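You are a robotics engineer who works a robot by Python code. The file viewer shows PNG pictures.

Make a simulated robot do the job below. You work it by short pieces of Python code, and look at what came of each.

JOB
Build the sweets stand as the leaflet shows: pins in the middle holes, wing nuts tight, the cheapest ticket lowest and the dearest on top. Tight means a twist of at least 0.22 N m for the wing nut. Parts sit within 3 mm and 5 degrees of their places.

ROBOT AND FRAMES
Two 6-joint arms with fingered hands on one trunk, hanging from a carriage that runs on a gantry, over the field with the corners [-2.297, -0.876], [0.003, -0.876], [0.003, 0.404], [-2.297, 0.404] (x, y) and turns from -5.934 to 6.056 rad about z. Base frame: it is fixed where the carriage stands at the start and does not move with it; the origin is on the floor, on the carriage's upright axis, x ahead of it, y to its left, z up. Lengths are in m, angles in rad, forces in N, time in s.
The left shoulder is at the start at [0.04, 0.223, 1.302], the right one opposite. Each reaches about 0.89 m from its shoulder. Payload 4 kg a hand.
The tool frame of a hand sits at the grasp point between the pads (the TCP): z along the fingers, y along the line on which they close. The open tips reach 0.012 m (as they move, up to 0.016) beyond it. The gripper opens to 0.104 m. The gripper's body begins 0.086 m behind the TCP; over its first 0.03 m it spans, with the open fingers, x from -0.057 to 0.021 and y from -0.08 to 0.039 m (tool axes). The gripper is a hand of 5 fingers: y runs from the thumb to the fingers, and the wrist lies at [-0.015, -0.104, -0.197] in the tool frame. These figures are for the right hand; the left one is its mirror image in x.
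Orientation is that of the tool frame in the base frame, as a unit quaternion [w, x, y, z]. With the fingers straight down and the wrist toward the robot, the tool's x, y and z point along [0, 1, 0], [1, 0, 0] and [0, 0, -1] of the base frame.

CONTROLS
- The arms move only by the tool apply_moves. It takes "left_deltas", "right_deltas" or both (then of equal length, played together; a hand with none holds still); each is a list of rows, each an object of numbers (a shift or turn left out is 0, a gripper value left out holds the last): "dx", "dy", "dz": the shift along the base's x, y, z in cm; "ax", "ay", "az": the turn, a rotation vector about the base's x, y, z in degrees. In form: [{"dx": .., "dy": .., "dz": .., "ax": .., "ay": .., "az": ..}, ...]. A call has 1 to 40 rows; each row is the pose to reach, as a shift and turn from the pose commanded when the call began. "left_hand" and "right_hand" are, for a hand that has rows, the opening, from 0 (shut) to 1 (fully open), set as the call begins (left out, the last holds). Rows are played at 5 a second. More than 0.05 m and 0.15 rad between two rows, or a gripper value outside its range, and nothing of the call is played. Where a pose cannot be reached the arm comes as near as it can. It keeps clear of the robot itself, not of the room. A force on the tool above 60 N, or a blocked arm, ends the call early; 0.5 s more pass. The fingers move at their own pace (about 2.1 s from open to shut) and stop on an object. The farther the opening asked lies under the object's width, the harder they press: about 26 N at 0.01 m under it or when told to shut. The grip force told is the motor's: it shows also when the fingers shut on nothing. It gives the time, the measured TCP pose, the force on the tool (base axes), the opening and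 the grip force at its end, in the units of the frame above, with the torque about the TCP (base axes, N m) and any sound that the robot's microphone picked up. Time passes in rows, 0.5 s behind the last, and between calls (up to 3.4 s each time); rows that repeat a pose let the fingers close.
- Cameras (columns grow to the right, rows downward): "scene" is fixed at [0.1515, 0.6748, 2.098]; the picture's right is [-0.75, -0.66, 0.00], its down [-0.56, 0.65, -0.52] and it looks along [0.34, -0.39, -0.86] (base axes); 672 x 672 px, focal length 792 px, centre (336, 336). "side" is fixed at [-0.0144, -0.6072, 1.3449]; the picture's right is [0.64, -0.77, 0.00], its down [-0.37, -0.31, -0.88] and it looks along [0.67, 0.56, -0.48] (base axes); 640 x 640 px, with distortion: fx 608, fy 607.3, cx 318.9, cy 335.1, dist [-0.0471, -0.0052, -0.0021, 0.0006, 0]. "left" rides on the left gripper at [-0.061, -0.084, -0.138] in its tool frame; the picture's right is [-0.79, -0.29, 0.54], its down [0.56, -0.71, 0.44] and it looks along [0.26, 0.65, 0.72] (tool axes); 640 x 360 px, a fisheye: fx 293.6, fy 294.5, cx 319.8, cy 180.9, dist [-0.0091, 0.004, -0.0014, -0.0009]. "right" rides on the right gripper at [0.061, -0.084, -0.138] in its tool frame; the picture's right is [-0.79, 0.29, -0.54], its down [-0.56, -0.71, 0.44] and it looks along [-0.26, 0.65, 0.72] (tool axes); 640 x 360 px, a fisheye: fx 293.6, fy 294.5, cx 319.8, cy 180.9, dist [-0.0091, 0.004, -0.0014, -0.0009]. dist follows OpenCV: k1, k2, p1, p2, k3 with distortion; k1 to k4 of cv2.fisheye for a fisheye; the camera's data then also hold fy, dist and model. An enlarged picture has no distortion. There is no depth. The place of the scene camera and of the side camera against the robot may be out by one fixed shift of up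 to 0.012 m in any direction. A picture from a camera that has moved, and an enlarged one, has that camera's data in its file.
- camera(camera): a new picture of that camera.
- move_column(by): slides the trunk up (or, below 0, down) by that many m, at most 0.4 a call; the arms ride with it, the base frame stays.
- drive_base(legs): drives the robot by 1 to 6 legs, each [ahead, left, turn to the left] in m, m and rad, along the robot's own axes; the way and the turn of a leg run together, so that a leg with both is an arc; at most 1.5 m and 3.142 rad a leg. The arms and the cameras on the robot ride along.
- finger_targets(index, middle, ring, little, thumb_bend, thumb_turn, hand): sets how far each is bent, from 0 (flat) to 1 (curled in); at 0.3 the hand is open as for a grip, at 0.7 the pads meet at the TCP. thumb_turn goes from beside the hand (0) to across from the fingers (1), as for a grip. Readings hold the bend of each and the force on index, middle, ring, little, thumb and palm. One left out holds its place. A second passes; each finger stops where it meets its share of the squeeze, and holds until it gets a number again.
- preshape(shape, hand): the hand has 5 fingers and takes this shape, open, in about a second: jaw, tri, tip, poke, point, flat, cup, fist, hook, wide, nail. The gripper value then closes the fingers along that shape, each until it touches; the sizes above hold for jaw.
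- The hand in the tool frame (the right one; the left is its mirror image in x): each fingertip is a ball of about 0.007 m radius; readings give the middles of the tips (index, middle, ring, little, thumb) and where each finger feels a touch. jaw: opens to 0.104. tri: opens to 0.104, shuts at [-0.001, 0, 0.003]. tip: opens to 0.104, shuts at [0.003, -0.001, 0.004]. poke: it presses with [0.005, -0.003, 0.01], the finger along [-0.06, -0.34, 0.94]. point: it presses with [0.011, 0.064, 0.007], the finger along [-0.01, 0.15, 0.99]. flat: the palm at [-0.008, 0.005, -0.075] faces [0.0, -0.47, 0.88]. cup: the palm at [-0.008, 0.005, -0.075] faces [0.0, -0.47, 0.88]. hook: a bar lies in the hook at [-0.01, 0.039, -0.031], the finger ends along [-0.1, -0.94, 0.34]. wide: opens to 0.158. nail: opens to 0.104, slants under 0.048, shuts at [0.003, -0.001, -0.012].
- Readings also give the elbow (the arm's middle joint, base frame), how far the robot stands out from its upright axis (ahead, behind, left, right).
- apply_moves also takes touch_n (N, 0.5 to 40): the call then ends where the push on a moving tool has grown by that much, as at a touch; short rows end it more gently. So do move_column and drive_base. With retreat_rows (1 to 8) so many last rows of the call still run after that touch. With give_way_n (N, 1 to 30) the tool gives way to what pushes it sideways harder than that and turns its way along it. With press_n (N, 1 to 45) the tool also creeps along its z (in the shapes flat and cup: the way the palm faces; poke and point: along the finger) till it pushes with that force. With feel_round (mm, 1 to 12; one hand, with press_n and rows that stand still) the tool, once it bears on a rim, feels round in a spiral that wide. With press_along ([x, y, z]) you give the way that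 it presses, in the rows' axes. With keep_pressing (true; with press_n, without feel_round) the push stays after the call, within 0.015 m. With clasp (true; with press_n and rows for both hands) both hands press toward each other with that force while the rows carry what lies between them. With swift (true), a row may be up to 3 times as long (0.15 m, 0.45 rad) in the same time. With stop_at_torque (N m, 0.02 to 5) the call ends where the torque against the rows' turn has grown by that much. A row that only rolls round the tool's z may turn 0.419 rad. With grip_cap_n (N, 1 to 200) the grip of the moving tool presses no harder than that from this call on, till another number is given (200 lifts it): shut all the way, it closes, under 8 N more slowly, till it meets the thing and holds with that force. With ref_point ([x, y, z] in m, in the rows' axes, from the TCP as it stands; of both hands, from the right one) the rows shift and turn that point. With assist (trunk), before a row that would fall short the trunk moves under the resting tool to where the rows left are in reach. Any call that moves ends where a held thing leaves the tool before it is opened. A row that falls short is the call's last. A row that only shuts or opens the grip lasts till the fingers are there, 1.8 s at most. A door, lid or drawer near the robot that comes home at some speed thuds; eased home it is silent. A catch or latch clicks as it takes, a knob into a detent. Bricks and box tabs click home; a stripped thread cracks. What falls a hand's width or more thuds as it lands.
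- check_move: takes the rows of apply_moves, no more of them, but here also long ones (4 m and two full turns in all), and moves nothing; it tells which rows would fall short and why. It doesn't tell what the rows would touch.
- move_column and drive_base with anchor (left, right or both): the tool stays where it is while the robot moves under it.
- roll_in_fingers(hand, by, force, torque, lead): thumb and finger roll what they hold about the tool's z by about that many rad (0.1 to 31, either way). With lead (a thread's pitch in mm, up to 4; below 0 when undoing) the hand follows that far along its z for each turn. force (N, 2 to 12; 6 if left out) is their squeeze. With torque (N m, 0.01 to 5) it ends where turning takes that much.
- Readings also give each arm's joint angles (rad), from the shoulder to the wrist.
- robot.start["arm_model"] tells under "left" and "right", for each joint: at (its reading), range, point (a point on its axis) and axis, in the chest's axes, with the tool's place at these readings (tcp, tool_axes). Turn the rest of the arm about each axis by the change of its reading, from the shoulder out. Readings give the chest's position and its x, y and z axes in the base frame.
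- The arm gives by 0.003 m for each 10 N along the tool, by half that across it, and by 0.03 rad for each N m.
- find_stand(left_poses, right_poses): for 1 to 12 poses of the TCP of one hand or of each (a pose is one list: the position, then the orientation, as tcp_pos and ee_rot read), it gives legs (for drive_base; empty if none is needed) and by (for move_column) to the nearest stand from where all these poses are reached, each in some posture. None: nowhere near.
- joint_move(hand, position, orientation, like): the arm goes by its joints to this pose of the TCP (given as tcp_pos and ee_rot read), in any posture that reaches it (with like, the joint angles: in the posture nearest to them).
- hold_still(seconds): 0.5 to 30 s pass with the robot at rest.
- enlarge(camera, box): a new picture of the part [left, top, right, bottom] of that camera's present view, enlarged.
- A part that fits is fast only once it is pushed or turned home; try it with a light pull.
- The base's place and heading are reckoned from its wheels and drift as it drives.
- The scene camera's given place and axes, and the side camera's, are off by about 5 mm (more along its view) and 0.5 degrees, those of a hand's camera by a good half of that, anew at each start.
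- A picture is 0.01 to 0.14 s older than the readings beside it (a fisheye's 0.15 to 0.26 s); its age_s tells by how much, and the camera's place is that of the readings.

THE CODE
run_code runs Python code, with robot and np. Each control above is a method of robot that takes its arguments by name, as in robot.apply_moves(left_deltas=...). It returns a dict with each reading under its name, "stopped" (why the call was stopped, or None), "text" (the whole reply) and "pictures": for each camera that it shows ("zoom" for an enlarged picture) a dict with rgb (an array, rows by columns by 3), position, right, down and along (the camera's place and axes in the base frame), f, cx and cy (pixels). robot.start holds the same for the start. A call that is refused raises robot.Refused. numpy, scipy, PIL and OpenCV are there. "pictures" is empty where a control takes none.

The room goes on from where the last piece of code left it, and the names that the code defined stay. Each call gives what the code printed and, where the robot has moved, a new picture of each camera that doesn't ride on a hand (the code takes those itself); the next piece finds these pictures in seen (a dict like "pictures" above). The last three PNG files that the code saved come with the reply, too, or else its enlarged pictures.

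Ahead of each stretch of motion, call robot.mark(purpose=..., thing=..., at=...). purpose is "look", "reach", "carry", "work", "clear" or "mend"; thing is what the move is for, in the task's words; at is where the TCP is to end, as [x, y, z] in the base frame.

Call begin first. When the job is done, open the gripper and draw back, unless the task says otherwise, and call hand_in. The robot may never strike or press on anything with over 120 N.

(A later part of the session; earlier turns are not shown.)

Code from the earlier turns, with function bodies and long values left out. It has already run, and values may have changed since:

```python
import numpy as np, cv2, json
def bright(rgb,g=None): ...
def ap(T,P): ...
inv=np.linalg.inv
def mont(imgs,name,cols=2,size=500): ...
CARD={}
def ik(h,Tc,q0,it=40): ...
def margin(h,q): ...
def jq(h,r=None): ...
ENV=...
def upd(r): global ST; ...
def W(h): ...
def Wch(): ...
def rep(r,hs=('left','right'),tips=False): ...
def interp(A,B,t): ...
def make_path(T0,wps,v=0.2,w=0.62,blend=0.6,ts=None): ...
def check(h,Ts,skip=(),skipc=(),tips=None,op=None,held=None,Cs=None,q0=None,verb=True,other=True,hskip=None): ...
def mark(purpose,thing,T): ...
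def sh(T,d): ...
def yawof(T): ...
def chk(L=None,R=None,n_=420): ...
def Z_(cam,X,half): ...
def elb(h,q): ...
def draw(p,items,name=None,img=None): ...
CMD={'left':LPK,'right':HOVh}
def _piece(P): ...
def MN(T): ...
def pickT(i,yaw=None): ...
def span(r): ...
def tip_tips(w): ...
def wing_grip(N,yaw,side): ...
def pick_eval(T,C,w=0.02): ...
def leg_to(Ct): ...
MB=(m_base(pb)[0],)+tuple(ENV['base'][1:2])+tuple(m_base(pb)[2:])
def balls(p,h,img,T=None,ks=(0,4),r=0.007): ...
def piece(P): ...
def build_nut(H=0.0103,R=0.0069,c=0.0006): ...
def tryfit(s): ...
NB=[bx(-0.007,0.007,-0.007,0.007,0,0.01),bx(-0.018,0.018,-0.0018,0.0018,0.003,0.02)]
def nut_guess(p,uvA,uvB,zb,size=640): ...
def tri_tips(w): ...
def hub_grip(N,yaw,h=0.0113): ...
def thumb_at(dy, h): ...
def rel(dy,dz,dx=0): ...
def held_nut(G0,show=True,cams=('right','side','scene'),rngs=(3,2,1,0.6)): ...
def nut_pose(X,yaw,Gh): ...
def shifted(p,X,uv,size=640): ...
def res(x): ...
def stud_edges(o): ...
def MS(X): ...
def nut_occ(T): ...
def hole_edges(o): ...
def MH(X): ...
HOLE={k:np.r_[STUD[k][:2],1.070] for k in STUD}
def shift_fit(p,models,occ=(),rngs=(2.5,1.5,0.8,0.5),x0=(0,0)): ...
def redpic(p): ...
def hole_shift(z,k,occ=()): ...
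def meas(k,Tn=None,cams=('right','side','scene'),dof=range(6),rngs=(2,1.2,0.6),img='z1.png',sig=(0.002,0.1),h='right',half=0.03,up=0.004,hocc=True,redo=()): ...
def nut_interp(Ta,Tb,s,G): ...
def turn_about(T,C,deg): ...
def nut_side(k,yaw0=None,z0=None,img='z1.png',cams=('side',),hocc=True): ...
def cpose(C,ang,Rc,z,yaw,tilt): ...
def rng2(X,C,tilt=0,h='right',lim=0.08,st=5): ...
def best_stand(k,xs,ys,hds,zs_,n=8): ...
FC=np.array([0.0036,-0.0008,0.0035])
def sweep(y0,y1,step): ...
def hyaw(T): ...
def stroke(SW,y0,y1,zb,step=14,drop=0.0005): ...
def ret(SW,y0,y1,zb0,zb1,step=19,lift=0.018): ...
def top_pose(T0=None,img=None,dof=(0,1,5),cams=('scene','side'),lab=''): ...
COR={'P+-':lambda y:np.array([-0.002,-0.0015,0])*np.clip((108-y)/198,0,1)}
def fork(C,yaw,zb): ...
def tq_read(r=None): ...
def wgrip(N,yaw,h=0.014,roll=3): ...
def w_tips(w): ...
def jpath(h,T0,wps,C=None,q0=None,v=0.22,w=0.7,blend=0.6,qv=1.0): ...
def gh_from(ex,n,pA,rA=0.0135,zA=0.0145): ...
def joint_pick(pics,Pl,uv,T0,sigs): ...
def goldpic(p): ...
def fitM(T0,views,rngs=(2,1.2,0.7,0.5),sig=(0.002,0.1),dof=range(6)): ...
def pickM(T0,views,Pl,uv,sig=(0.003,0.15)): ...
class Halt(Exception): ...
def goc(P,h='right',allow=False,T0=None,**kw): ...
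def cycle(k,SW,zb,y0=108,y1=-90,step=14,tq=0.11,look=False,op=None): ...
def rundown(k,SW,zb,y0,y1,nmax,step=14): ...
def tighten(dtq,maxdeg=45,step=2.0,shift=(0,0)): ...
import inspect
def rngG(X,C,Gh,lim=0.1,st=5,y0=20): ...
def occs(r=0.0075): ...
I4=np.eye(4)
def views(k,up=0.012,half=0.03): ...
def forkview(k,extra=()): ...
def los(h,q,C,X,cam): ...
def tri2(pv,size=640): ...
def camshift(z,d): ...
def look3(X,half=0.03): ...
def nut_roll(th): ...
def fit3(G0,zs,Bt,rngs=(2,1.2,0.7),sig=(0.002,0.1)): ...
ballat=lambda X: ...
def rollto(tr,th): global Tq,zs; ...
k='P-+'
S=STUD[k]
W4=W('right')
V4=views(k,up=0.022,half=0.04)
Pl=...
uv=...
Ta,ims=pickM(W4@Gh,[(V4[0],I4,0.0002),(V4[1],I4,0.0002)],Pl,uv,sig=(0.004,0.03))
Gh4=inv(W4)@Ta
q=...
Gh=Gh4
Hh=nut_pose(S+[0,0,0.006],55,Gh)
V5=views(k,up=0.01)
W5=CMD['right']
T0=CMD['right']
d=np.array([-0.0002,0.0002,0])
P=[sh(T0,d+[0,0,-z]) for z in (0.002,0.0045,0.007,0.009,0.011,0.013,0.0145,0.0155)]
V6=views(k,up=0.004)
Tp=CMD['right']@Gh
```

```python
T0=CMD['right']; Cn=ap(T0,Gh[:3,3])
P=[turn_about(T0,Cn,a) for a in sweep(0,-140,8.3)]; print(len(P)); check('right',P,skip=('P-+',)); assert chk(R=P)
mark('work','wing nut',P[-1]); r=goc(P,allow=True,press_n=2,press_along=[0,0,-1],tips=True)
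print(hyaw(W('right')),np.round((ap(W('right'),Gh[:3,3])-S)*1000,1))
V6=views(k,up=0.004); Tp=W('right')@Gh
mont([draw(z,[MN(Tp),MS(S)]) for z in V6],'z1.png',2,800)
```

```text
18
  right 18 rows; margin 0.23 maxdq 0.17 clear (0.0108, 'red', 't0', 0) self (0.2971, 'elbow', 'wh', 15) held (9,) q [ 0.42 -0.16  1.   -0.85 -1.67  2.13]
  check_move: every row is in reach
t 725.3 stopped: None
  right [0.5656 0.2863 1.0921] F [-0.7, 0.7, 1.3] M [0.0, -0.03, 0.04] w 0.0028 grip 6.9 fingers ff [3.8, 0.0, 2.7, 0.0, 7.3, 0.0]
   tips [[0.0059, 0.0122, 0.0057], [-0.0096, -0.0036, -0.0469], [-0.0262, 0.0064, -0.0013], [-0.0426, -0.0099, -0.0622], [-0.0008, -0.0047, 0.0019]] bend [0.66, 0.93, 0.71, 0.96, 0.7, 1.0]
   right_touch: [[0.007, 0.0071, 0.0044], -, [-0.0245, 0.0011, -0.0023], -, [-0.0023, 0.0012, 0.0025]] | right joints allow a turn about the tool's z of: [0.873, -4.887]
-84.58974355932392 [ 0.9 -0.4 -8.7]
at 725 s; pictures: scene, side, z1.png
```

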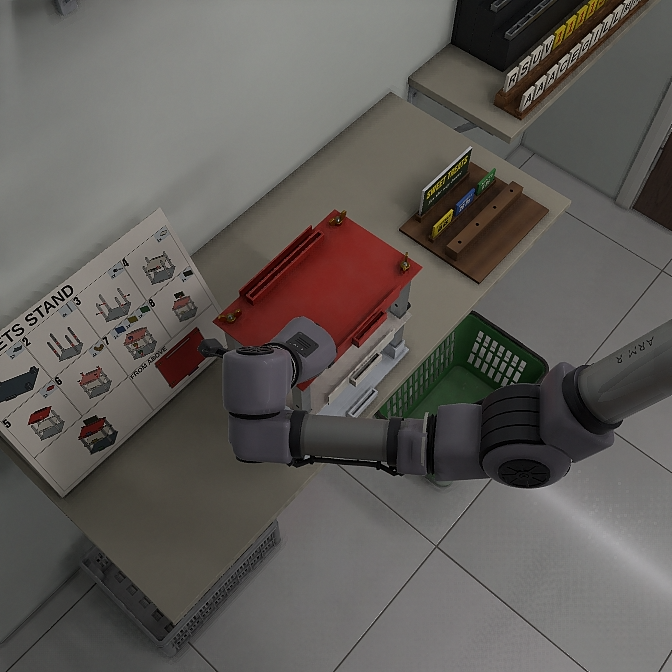

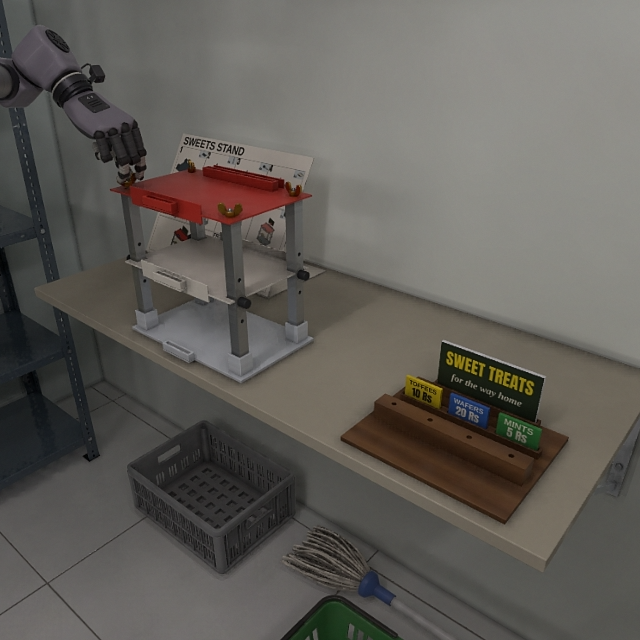

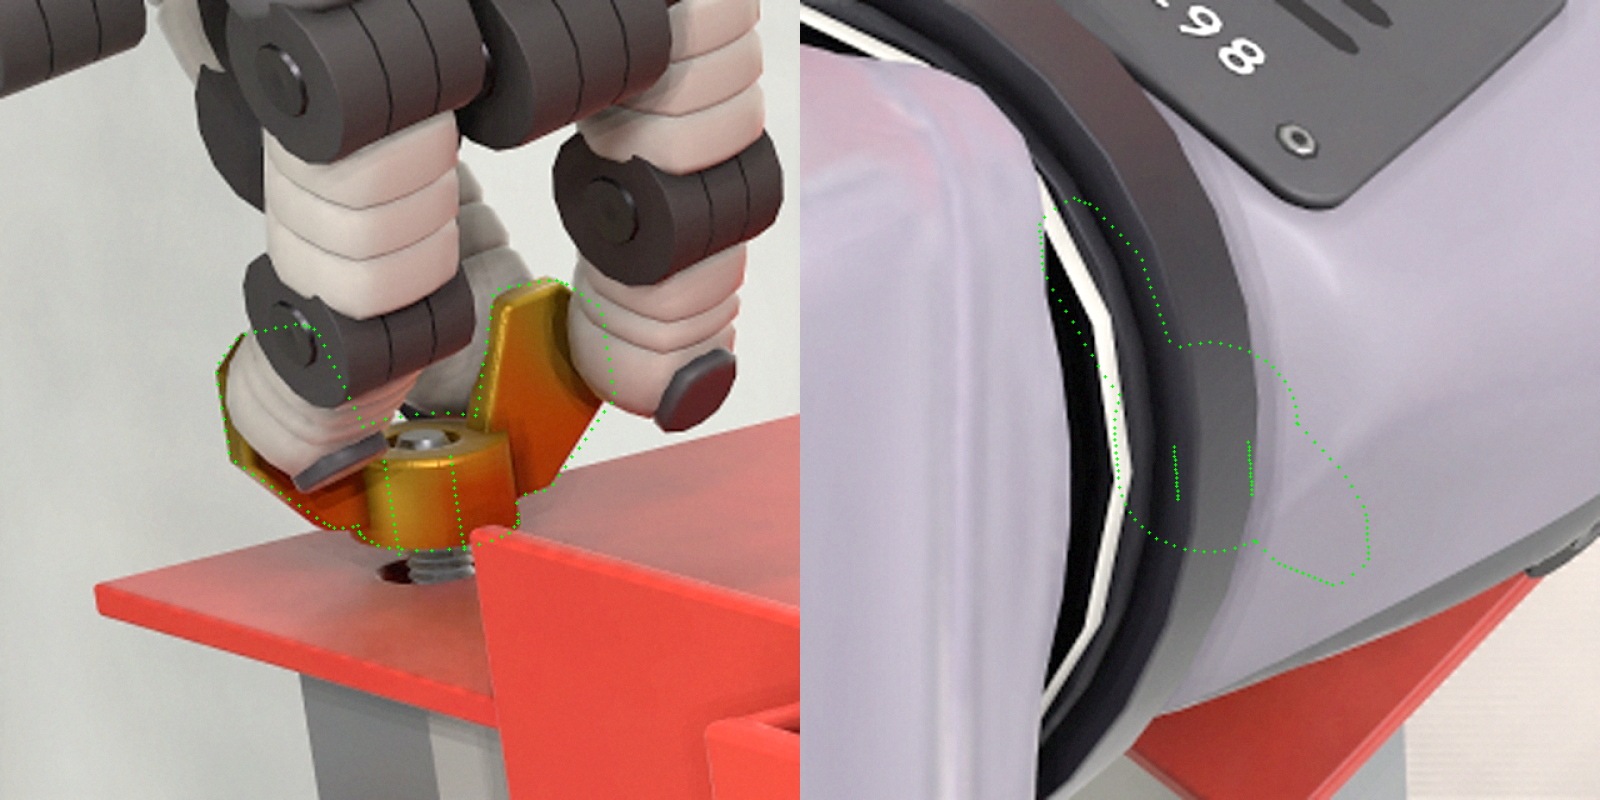

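```python
mark('work','wing nut',sh(W('right'),[0,0,0.02]))
r=upd(robot.finger_targets(hand='right',index=.615,ring=.63,thumb_bend=.64)); rep(r,['right'],True)
assert max(r['right_finger forces'])<1.0
T0=W('right'); P=[sh(T0,[0,0,z]) for z in(0.005,0.013,0.019)]; r=goc(P,T0=T0,allow=True,tips=True)
Tn=nut_side(k,z0=1.073,cams=('side',),img=None)
KC=k; COR[KC]=lambda y:np.zeros(3); SW=np.r_[(Tn[:2,3]+HOLE[k][:2])/2,1.0727]; print(SW,HOLE[k])
zb=1.0858; T0=CMD['right']; ys=(yawof(Tn)+90)%180-90+37; print(ys)
E=fork(SW,ys,zb+0.0195)
P=[interp(T0,E,s) for s in sweep(0,1,1/14.5)]
P=[sh(T,[0,0,0.002*np.sin(np.pi*(i+1)/len(P))]) for i,T in enumerate(P)]
check('right',P,skip=('P-+',)); assert chk(R=P)
mark('work','wing nut',P[-1]); r=goc(P,right_hand=0.175,tips=True)
Tn=nut_side(k,yaw0=yawof(Tn),z0=1.073,cams=('side','scene'),img=None)
V7=forkview(k); print(ap(inv(W('right')),Tn[:3,3]),(CMD['right']-W('right'))[:3,3])
```

```text
t 726.5 stopped: None
  right [0.5657 0.2861 1.0919] F [0.5, 0.2, 1.2] M [-0.07, 0.01, 0.01] w 0.0193 grip 0.0 fingers ff [0.0, 0.1, 0.0, 0.0, 0.0, 0.0]
   tips [[0.007, 0.0174, 0.0038], [-0.0096, -0.0036, -0.0469], [-0.027, 0.016, -0.0001], [-0.0426, -0.0099, -0.0622], [-0.0002, -0.0155, 0.0033]] bend [0.61, 0.93, 0.63, 0.96, 0.64, 1.0]
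t 727.4 stopped: None
  right [0.5654 0.2856 1.1106] F [0.5, -0.3, -0.4] M [0.02, 0.0, -0.01] w 0.0192 grip 0.1 fingers ff [0.1, 0.1, 0.0, 0.0, 0.1, 0.0]
   tips [[0.007, 0.0174, 0.0038], [-0.0096, -0.0036, -0.0469], [-0.0271, 0.0166, 0.0001], [-0.0426, -0.0099, -0.0622], [-0.0002, -0.0155, 0.0033]] bend [0.61, 0.93, 0.63, 0.96, 0.64, 1.0]
   right joints allow a turn about the tool's z of: [0.873, -4.363]
  nut P-+ n 63 off [-0.  -1.2] gap 2.82 yaw 173.9
[0.5538 0.2839 1.0727] [0.5538 0.2845 1.07  ]
30.86547222657687
  right 16 rows; margin 0.23 maxdq 0.15 clear (0.0241, 'red', 't2', 1) self (0.2977, 'elbow', 'wh', 1) held (9,) q [ 0.04  0.15  1.75  0.17 -1.14 -0.02]
  check_move: every row is in reach
t 731.1 stopped: None
  right [0.5552 0.2821 1.1072] F [-0.6, 0.0, 0.3] M [0.01, 0.02, -0.02] w 0.0178 grip 0.1 tip ff [0.1, 0.0, 0.0, 0.1, 0.0, 0.1]
   tips [[0.0072, 0.0152, 0.0043], [-0.0096, -0.0036, -0.0469], [-0.0263, -0.0072, -0.0552], [-0.0426, -0.0099, -0.0622], [-0.0001, -0.0171, 0.0032]] bend [0.63, 0.93, 0.95, 0.96, 0.62, 1.0]
   right joints allow a turn about the tool's z of: [2.618, -2.094]
  nut P-+ n 50 off [ 0.5 -0.4] gap 2.58 yaw 173.6
[0.002  0.0002 0.0346] [ 0.0011 -0.0009  0.0016]
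at 731 s; pictures: scene, side, z1.png
```

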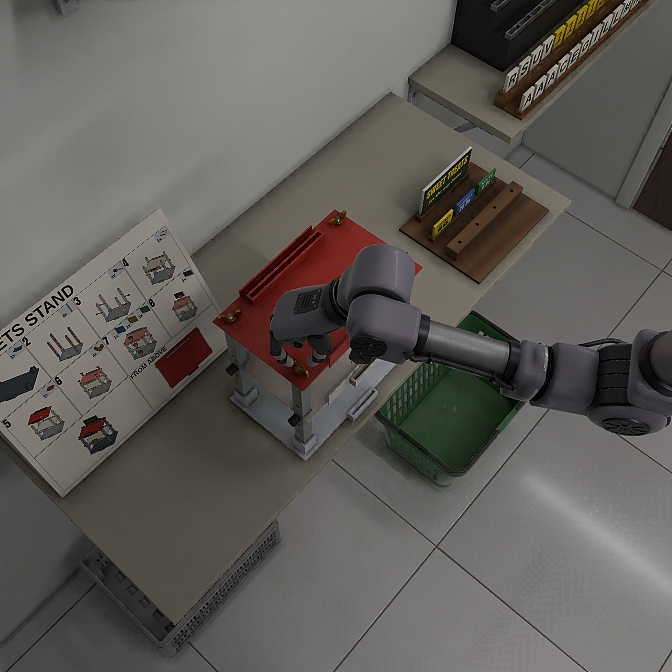

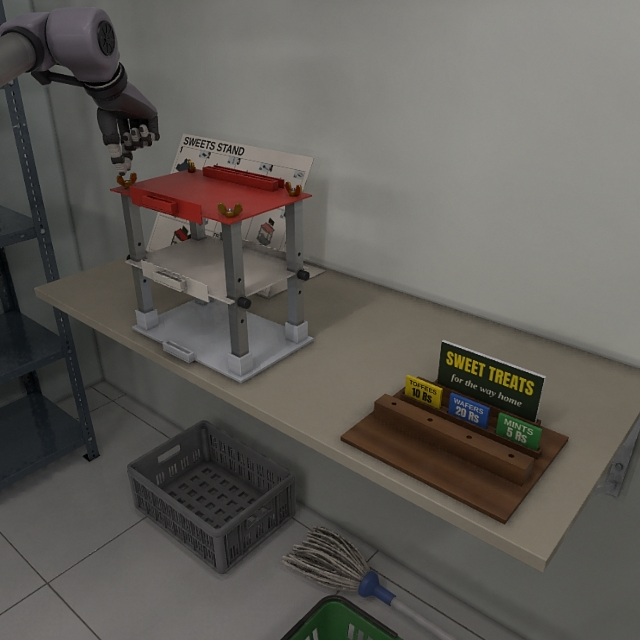

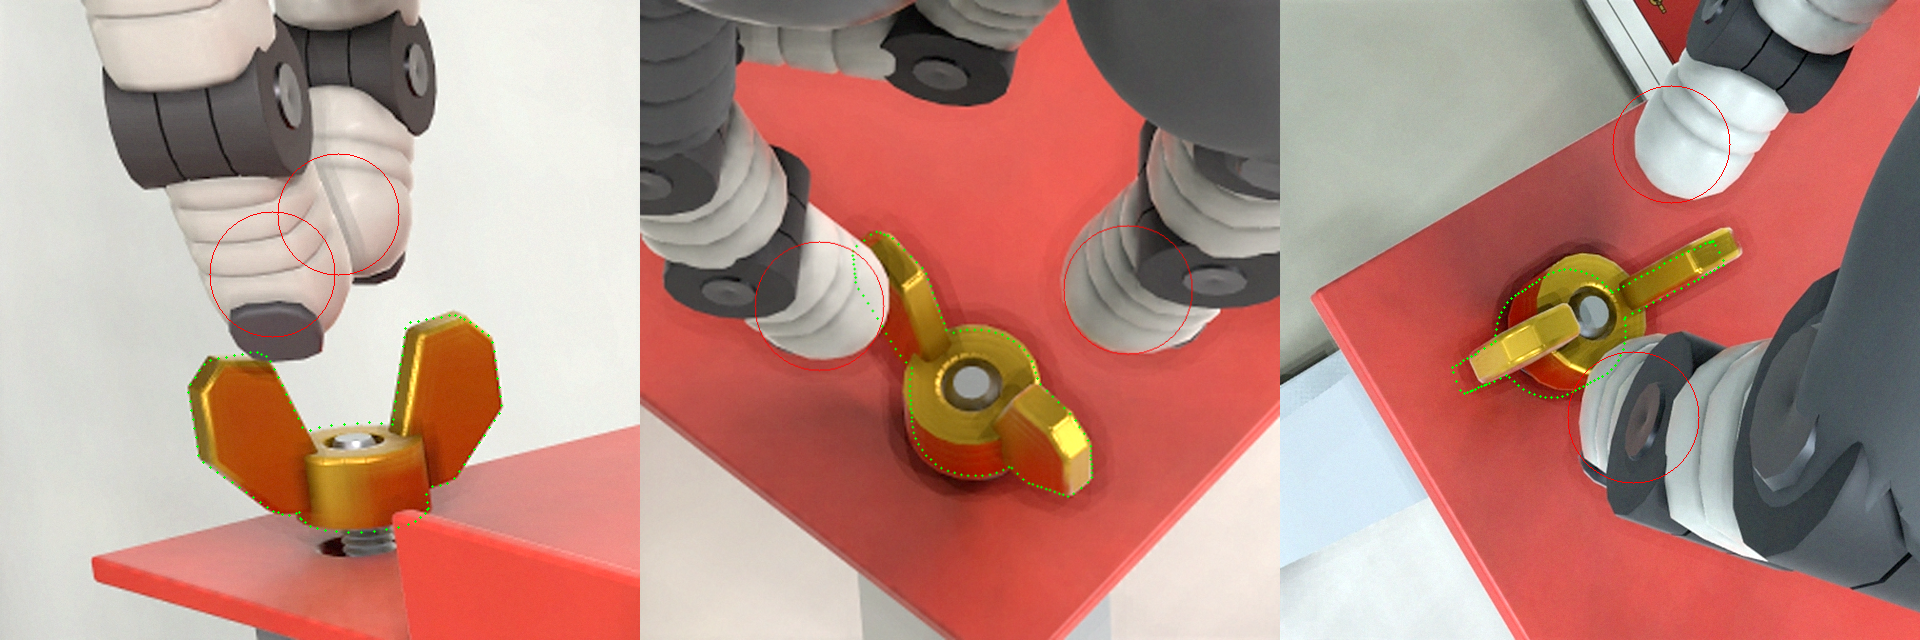

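```python
CMD['right']=sh(CMD['right'],[0,0,-0.0016]); SW=np.array([0.5540,0.2841,1.0726])
P=stroke(SW,ys,-70,zb,14); check('right',P+ret(SW,-70,128,zb,zb,lift=0.0195)+stroke(SW,128,-70,zb,14),skip=('P-+',)); assert chk(R=P)
mark('work','wing nut',P[-1]); r=goc(P,allow=True,stop_at_torque=0.11,tips=True); print(hyaw(W('right')))
assert r['stopped'] is None
Tn=nut_side(k,z0=1.0725,img=None)
assert chk(R=ret(SW,-70,128,zb,zb,lift=0.0195)+stroke(SW,128,-70,zb,14))
r,zb=rundown(k,SW,zb,128,-70,2); print(zb)
Tn=nut_side(k,z0=1.0715); top_pose()
```

```text
right 42 rows; margin 0.17 maxdq 0.33 clear (0.0076, 'red', 't0', 41) self (0.3083, 'elbow', 'wh', 11) held (9,) q [ 0.34 -0.14  1.17 -0.77 -1.64  1.76]
  check_move: every row is in reach
t 733.8 stopped: None
  right [0.5497 0.2821 1.09  ] F [1.1, -0.9, 0.0] M [-0.01, -0.02, 0.06] w 0.0167 grip 2.7 tip ff [2.6, 0.0, 0.1, 0.0, 1.8, 0.1]
   tips [[0.0067, 0.0118, 0.0029], [-0.0103, -0.0041, -0.0518], [-0.0263, -0.0065, -0.0607], [-0.0418, -0.0097, -0.0659], [-0.0002, -0.0096, 0.0018]] bend [0.68, 0.96, 0.98, 0.99, 0.64, 1.0]
   right_touch: [[0.0018, 0.0088, 0.0036], -, -, -, [0.0055, -0.0074, 0.0027]] | right joints allow a turn about the tool's z of: [1.222, -4.538]
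-70.06793080444889
  nut P-+ n 32 off [ 0.2 -0.3] gap 2.31 yaw 85.8
  check_move: right hand would fall short: row 12, 13, 14, 15, 16, 17, 18 (row 12: joint 5 at its end (1 is at the shoulder); short by 0.002 m and 1.99 rad; another posture of the arm reaches the last pose; with assist the robot looks for a place from which the rows are in reach)
Traceback (most recent call last):
  File "code343", line 6, in <module>
    assert chk(R=ret(SW,-70,128,zb,zb,lift=0.0195)+stroke(SW,128,-70,zb,14))
           ~~~^^^^^^^^^^^^^^^^^^^^^^^^^^^^^^^^^^^^^^^^^^^^^^^^^^^^^^^^^^^^^^
AssertionError
at 734 s; pictures: scene, side, 2822_zoom.png
```

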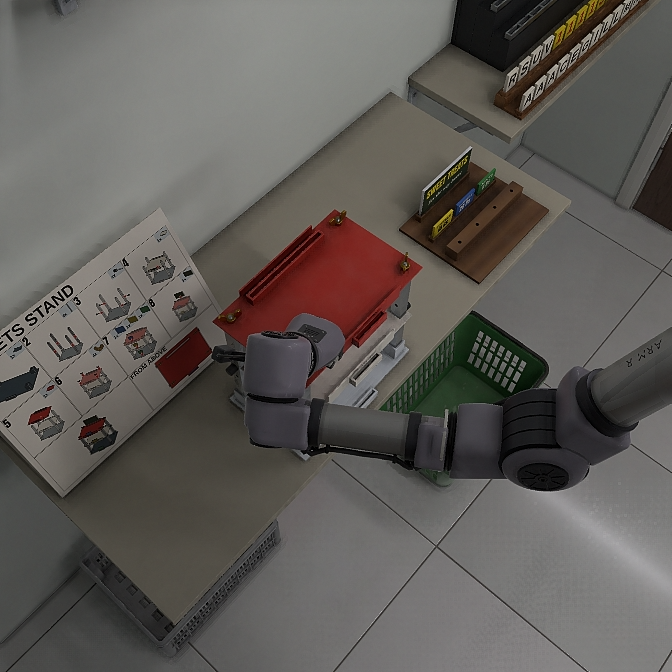

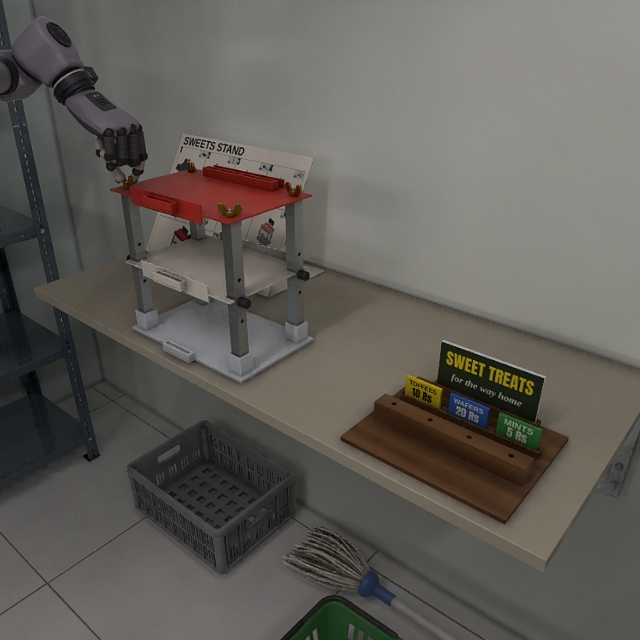

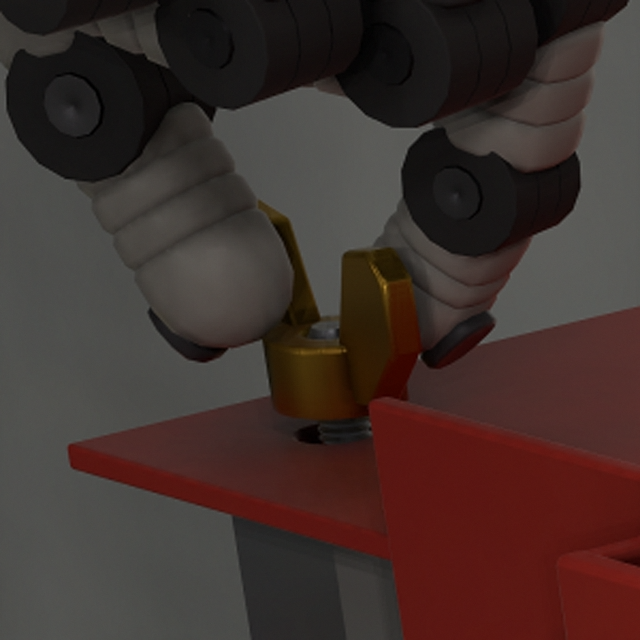

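```python
zb-=0.0005
r,_=cycle(k,SW,zb,y0=126,y1=-72,op=0.175); print(r['right_fingertips'])
Tn=nut_side(k,z0=1.0715); top_pose()
```

```text
return stopped: stopped in row 4 (right hand): the held thing left the tool; the commanded pose is now the measured one
t 742.1 stopped: None
  right [0.5513 0.2832 1.088 ] F [-0.2, 0.9, -0.2] M [0.03, -0.02, 0.05] w 0.0177 grip 0.0 tip ff [1.3, 0.0, 0.0, 0.0, 1.2, 0.0]
   right_touch: [[0.0013, 0.0143, 0.0042], -, -, -, [0.0063, -0.0148, 0.0031]] | right joints allow a turn about the tool's z of: [1.222, -4.712]
  yaw -72.2
[[0.0071, 0.015, 0.0042], [-0.0101, -0.0035, -0.0468], [-0.0266, -0.0071, -0.0545], [-0.0412, -0.01, -0.0621], [-0.0003, -0.0172, 0.0037]]
  nut P-+ n 31 off [ 0.5 -0.2] gap 1.91 yaw 91.2
  top  off base [-0.3 -0.6 -0.1] yaw 0.92 corners {'P--': [1.7, -1.7], 'P+-': [1.7, 0.5], 'P++': [-2.3, 0.4], 'P-+': [-2.3, -1.8]}
at 742 s; pictures: scene, side, z1.png
```

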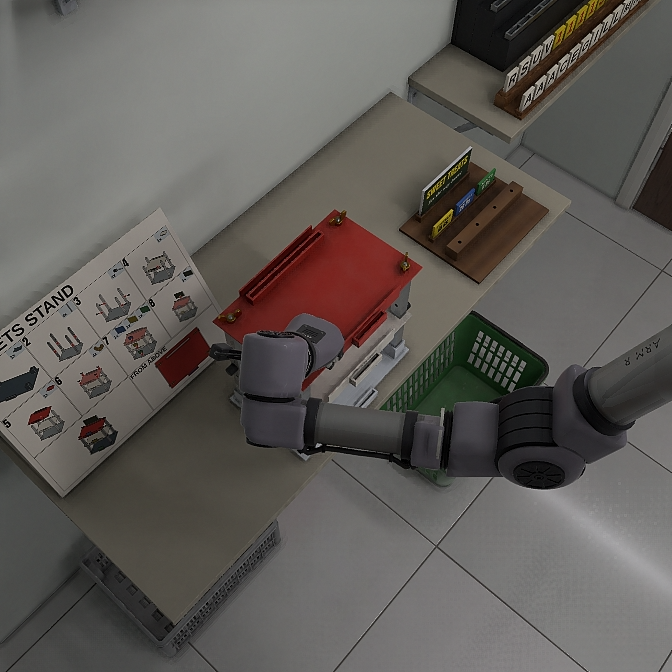

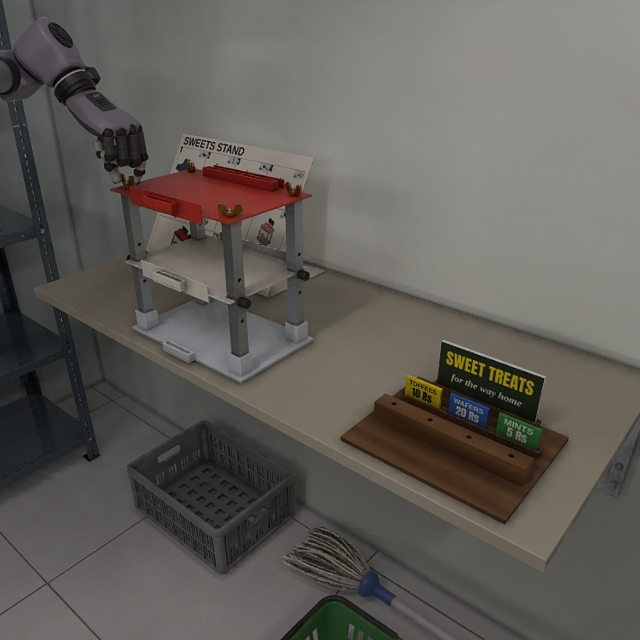

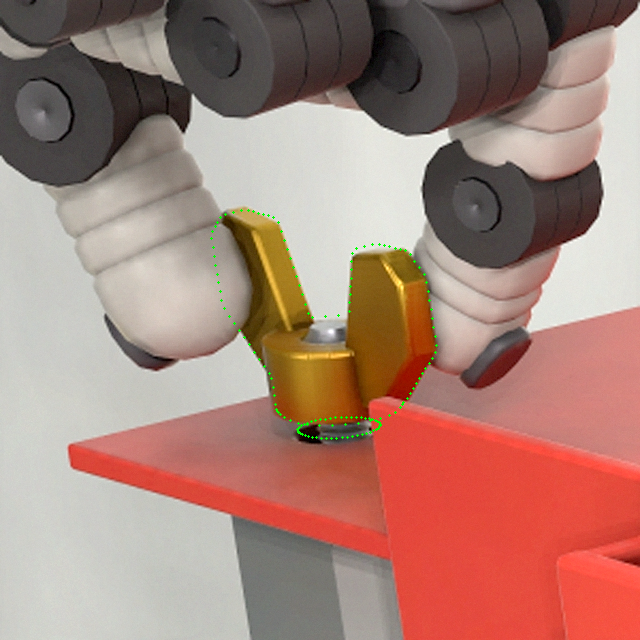

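```python
r,zb=rundown(k,SW,zb,126,-72,6); print(zb); tq_read(r); print(r['right_fingertips'],r['right_grip_force'])
Tn=nut_side(k,z0=1.070)
```

```text
t 749.4 stopped: None
  right [0.5502 0.2815 1.0889] F [-0.1, -0.2, 0.2] M [0.04, 0.03, 0.06] w 0.0141 grip 0.1 tip ff [1.0, 0.1, 0.1, 0.0, 1.2, 0.0]
   right_touch: [[0.0015, 0.0144, 0.0051], -, -, -, [0.0059, -0.0149, 0.0024]] | right joints allow a turn about the tool's z of: [1.222, -4.712]
  yaw -71.8
t 756.5 stopped: None
  right [0.5494 0.2811 1.088 ] F [-1.1, -0.5, 0.0] M [-0.02, 0.03, 0.05] w 0.0198 grip 0.1 tip ff [1.1, 0.0, 0.1, 0.1, 1.3, 0.0]
   right_touch: [[0.0002, 0.0128, 0.0039], -, -, -, [0.0057, -0.0148, 0.0034]] | right joints allow a turn about the tool's z of: [1.222, -4.712]
  yaw -72.0
t 763.5 stopped: None
  right [0.5503 0.281  1.0875] F [0.6, -0.1, 0.5] M [0.02, -0.03, 0.06] w 0.019 grip 0.2 tip ff [1.3, 0.0, 0.0, 0.0, 1.2, 0.1]
   right_touch: [[0.0005, 0.0132, 0.0045], -, -, -, [0.0058, -0.0153, 0.0029]] | right joints allow a turn about the tool's z of: [1.222, -4.712]
  yaw -72.0
t 770.6 stopped: None
  right [0.5505 0.282  1.0862] F [0.6, 0.8, -0.7] M [0.0, 0.0, 0.02] w 0.0194 grip 0.1 tip ff [1.3, 0.0, 0.0, 0.0, 1.2, 0.0]
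   right_touch: [[0.0011, 0.0129, 0.0041], -, -, -, [0.0064, -0.0144, 0.0029]] | right joints allow a turn about the tool's z of: [1.222, -4.712]
  yaw -71.9
t 777.6 stopped: None
  right [0.5517 0.2821 1.0854] F [-0.1, -0.3, -0.8] M [0.02, 0.02, 0.05] w 0.0189 grip 0.1 tip ff [1.5, 0.1, 0.0, 0.1, 1.0, 0.1]
   right_touch: [[0.0008, 0.013, 0.0036], -, -, -, [0.006, -0.0146, 0.0017]] | right joints allow a turn about the tool's z of: [1.222, -4.712]
  yaw -72.2
t 784.8 stopped: None
  right [0.5515 0.2821 1.0864] F [0.5, 0.4, 0.3] M [0.0, -0.07, 0.1] w 0.016 grip 0.1 tip ff [3.5, 0.0, 0.0, 0.0, 2.9, 0.0]
   right_touch: [[0.0026, 0.0143, 0.0039], -, -, -, [0.0047, -0.0161, 0.0021]] | right joints allow a turn about the tool's z of: [1.222, -4.712]
  yaw -71.9
1.0823000000000005
  torque: wrist Mz 0.100 fingers 0.097 (span 30.5 mm) yaw -71.9
[[0.0068, 0.0151, 0.0043], [-0.0101, -0.0035, -0.0468], [-0.0266, -0.0071, -0.0545], [-0.0412, -0.01, -0.0621], [-0.0007, -0.0167, 0.0029]] 0.1
  nut P-+ n 28 off [-0.2 -0.1] gap -0.76 yaw 7.1
at 785 s; pictures: scene, side, z1.png
```

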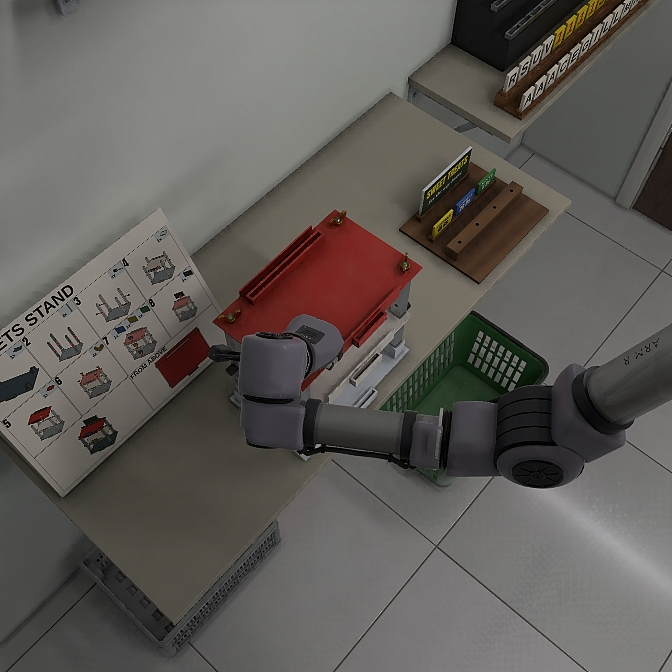

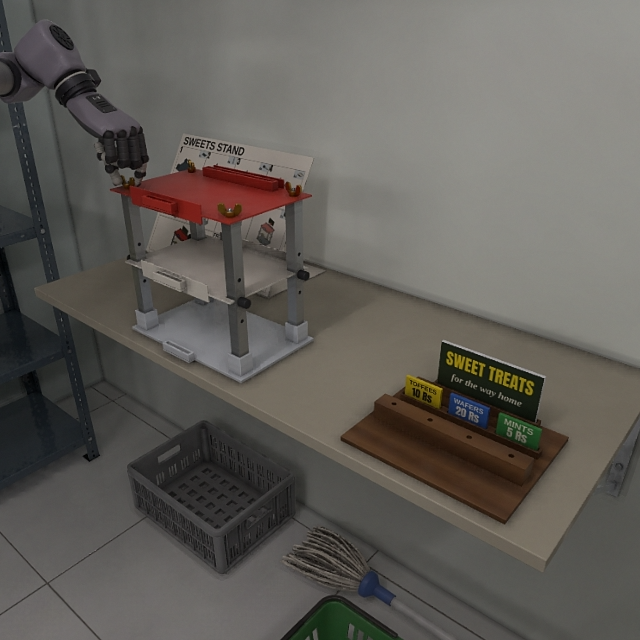

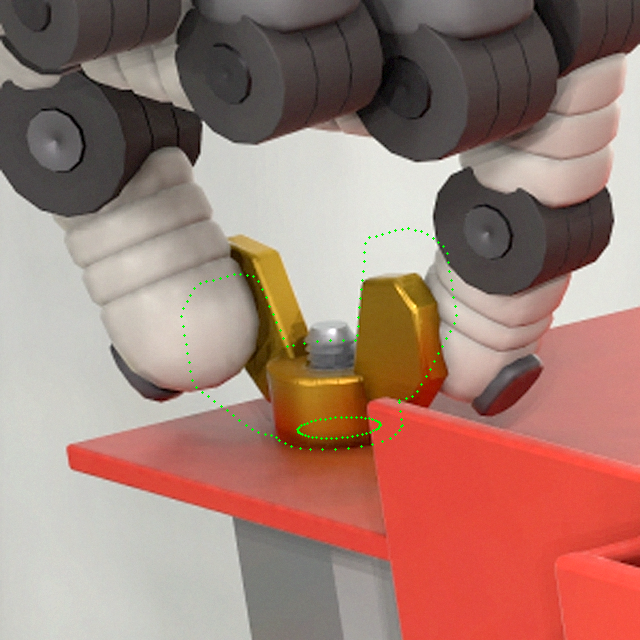

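```python
T0=CMD['right']; C=ap(T0,FC); Pq=[turn_about(T0,C,-3*i) for i in range(1,17)]; check('right',Pq,skip=('P-+',)); assert chk(R=Pq)
r=tighten(0.22,maxdeg=48,step=3)
Tn=nut_side(k,z0=1.070)
```

```text
right 16 rows; margin 0.07 maxdq 0.05 clear (0.0041, 'red', 't0', 0) self (0.3095, 'elbow', 'wh', 0) held (9,) q [ 0.65 -0.07  0.72 -0.38 -1.94  2.61]
  check_move: every row is in reach
t 790.1 stopped: stopped in row 16 (right hand): the torque grew by the amount asked; the commanded pose is now the measured one
  right [0.5504 0.2859 1.0867] F [-2.2, -0.4, -0.1] M [-0.02, 0.0, 0.28] w 0.016 grip 0.0 tip ff [8.4, 0.1, 0.0, 0.1, 9.7, 0.1]
   tips [[0.0076, 0.0154, 0.0052], [-0.0101, -0.0035, -0.0468], [-0.0266, -0.0071, -0.0545], [-0.0412, -0.01, -0.0621], [0.0003, -0.0169, 0.0024]] bend [0.63, 0.93, 0.95, 0.96, 0.64, 1.0]
   right_touch: [[0.0033, 0.0146, 0.0047], -, -, -, [0.0051, -0.0162, 0.0025]] | right joints allow a turn about the tool's z of: [0.349, -5.411] | stopped in row 16 (right hand): the torque grew by the amount asked; the commanded pose is now the measured one
  torque: wrist Mz 0.280 fingers 0.277 (span 30.9 mm) yaw -115.8
  nut P-+ n 27 off [ 0.1 -0.2] gap -0.79 yaw 45.8
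at 790 s; pictures: scene, side, z1.png
```

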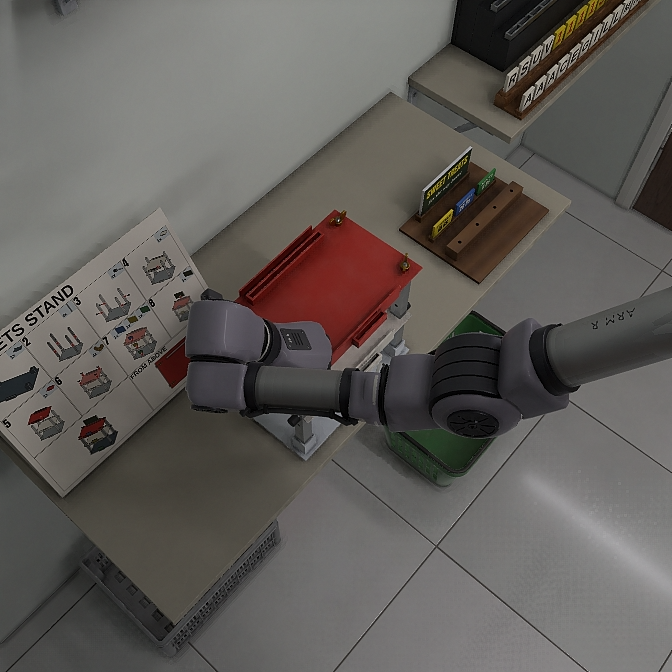

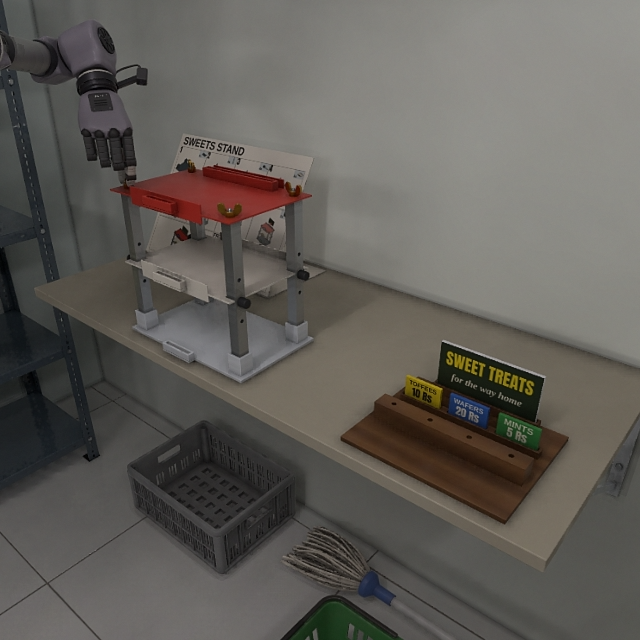

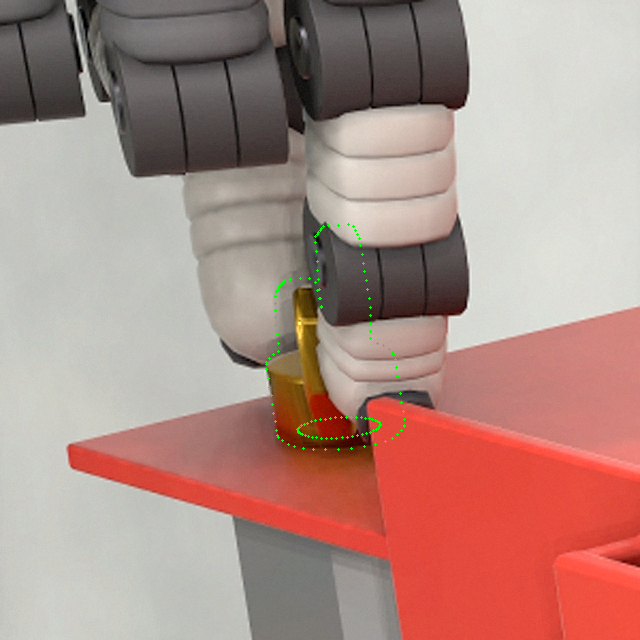

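```python
T0=CMD['right']; C=ap(T0,FC); Pq=[turn_about(T0,C,-3*i) for i in range(1,5)]; check('right',Pq,skip=('P-+',)); assert chk(R=Pq)
r=tighten(0.1,maxdeg=12,step=3)
```

```text
right 4 rows; margin 0.05 maxdq 0.05 clear (0.0046, 'red', 't0', 0) self (0.3348, 'upper', 'upper', 0) held (9,) q [ 0.7  -0.06  0.65 -0.28 -1.96  2.74]
  check_move: every row is in reach
t 791.6 stopped: stopped in row 4 (right hand): the torque grew by the amount asked; the commanded pose is now the measured one
  right [0.5505 0.2864 1.0862] F [-1.1, 0.4, 0.0] M [-0.01, -0.01, 0.31] w 0.0206 grip 0.1 tip ff [10.0, 0.1, 0.0, 0.1, 10.9, 0.1]
   tips [[0.0068, 0.0156, 0.0043], [-0.0101, -0.0035, -0.0468], [-0.0266, -0.0071, -0.0545], [-0.0412, -0.01, -0.0621], [0.0003, -0.0169, 0.0024]] bend [0.64, 0.93, 0.95, 0.96, 0.63, 1.0]
   right_touch: [[0.0026, 0.0149, 0.0036], -, -, -, [0.0051, -0.0174, 0.0006]] | right joints allow a turn about the tool's z of: [0.175, -5.585] | stopped in row 4 (right hand): the torque grew by the amount asked; the commanded pose is now the measured one
  torque: wrist Mz 0.310 fingers 0.336 (span 32.4 mm) yaw -125.0
at 792 s; pictures: scene, side
```

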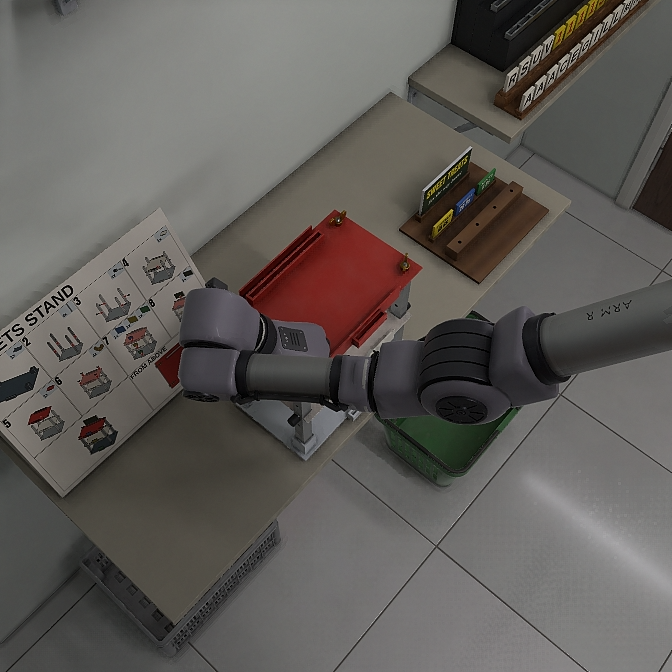

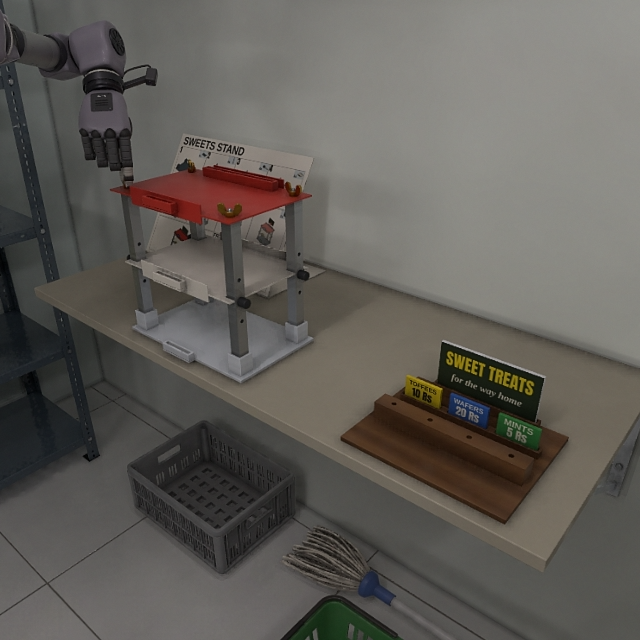

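```python
T0=CMD['right']; C=ap(T0,FC)
P=[turn_about(T0,C,4),sh(turn_about(T0,C,11),[0,0,.001]),sh(turn_about(T0,C,19),[0,0,.008]),sh(turn_about(T0,C,27),[0,0,.022]),sh(turn_about(T0,C,34),[0,0,.040])]
check('right',P,skip=('P-+',)); mark('clear','wing nut',P[-1]); r=goc(P,allow=True,tips=True)
T=nut_side('P-+',z0=1.070,img=None); ENV['nutP-+']=(NB,T)
print(CARD); print(ENV['white']); print(ENV['base']); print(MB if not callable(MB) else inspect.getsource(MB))
zs=[Z_(c,X,hf) for c in('side','scene') for X,hf in ((np.array([0.66,-0.325,0.85]),0.13),(np.array([0.53,0.16,0.94]),0.16))]
mont([bright(z['rgb']) for z in zs],'z1.png',2,700)
```

```text
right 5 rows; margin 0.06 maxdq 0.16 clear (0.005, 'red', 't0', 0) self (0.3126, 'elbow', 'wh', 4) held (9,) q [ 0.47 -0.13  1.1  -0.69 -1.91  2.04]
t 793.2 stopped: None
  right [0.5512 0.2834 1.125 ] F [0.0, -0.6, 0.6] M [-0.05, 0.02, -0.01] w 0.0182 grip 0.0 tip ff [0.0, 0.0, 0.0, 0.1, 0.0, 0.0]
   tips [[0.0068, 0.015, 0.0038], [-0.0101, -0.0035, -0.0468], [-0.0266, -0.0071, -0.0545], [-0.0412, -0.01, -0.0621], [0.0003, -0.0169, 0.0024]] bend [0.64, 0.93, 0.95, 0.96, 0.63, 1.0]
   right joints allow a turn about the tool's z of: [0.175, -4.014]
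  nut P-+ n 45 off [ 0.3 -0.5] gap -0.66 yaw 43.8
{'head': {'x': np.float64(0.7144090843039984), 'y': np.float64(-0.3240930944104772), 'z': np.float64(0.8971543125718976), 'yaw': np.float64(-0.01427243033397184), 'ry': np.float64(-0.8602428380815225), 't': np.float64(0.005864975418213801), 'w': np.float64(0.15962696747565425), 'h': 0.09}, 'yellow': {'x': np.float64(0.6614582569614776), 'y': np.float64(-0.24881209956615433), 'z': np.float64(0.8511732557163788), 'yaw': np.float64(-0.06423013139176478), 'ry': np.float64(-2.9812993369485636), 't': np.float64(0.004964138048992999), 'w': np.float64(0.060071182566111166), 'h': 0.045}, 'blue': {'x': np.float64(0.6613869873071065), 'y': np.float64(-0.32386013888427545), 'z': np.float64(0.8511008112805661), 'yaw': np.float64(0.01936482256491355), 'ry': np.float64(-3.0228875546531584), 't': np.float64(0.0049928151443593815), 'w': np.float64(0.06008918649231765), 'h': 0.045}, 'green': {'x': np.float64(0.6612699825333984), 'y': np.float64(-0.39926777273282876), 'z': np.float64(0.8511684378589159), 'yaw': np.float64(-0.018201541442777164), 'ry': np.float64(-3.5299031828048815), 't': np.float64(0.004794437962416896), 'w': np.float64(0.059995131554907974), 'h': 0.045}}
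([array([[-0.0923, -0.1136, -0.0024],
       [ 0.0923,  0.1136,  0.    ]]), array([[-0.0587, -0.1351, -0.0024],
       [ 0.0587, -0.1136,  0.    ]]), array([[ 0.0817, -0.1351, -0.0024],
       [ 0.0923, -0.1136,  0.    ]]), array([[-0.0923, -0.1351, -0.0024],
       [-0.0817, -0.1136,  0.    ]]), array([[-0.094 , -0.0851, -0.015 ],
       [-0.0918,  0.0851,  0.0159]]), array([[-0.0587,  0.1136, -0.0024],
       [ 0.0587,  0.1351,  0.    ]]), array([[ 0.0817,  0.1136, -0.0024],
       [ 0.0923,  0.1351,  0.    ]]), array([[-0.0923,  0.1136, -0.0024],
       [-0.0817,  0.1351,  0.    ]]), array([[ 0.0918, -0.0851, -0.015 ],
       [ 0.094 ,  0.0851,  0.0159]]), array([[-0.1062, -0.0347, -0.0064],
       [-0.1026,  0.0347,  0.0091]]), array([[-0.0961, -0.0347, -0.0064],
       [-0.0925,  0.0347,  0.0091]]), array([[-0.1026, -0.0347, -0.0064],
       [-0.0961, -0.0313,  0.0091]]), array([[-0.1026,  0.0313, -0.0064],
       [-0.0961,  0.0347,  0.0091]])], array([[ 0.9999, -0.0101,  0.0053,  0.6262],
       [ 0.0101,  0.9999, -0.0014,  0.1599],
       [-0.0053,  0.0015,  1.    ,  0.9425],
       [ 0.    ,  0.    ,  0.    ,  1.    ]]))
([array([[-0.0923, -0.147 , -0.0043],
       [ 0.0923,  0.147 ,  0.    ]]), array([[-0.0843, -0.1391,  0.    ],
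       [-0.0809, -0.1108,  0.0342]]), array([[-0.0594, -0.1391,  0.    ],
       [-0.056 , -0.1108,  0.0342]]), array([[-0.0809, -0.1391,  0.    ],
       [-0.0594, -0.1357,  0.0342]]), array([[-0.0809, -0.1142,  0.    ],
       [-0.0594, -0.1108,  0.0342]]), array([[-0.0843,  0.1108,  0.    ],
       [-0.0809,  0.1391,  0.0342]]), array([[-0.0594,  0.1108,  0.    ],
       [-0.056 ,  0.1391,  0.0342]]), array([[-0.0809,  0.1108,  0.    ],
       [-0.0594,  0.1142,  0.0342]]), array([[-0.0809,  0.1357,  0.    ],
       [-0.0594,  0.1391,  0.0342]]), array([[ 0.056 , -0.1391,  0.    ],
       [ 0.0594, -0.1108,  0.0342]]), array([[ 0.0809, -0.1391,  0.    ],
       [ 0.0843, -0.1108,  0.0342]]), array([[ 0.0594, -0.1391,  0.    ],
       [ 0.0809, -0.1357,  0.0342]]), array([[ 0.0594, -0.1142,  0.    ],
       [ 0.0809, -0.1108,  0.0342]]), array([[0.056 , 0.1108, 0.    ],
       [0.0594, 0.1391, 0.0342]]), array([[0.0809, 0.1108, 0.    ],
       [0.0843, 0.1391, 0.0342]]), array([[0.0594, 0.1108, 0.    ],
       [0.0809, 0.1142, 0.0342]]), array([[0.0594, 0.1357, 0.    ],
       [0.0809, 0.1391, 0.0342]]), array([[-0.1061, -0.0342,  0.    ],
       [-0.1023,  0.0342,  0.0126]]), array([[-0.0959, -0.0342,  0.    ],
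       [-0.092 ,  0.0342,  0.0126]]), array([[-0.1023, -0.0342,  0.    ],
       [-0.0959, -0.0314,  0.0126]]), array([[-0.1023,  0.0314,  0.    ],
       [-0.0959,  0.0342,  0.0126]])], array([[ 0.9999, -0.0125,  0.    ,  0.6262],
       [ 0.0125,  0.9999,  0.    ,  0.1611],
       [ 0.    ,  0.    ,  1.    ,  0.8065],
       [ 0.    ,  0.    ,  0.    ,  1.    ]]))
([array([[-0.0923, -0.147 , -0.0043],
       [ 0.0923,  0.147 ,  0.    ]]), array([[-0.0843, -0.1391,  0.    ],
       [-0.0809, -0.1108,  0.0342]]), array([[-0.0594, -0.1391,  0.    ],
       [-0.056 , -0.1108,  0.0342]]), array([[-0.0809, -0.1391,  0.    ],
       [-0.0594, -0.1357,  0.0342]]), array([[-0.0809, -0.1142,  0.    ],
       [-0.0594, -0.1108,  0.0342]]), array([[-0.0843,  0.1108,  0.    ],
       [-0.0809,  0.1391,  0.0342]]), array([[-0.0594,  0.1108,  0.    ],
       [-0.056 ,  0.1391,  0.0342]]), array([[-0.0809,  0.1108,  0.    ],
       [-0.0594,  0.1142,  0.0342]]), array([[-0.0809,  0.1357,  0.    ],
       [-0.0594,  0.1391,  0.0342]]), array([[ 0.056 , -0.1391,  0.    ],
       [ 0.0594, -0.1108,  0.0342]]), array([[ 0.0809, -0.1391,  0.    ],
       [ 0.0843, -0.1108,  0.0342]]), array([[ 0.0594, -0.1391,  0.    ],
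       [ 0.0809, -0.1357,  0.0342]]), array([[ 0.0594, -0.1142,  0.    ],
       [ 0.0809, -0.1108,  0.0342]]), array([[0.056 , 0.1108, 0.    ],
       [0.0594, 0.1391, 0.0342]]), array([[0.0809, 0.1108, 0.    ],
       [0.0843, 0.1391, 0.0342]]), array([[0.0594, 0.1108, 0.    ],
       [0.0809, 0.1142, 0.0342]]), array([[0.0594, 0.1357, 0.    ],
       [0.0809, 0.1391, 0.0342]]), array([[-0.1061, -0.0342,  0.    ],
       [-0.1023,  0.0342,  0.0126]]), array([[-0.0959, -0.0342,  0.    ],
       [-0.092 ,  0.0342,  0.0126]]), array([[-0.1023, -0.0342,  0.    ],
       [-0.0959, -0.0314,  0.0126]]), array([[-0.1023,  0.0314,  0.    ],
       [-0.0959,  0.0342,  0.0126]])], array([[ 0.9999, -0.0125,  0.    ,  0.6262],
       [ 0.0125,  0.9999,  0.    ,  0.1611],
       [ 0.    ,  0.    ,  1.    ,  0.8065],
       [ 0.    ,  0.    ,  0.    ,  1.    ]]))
at 793 s; pictures: scene, side, z1.png
```

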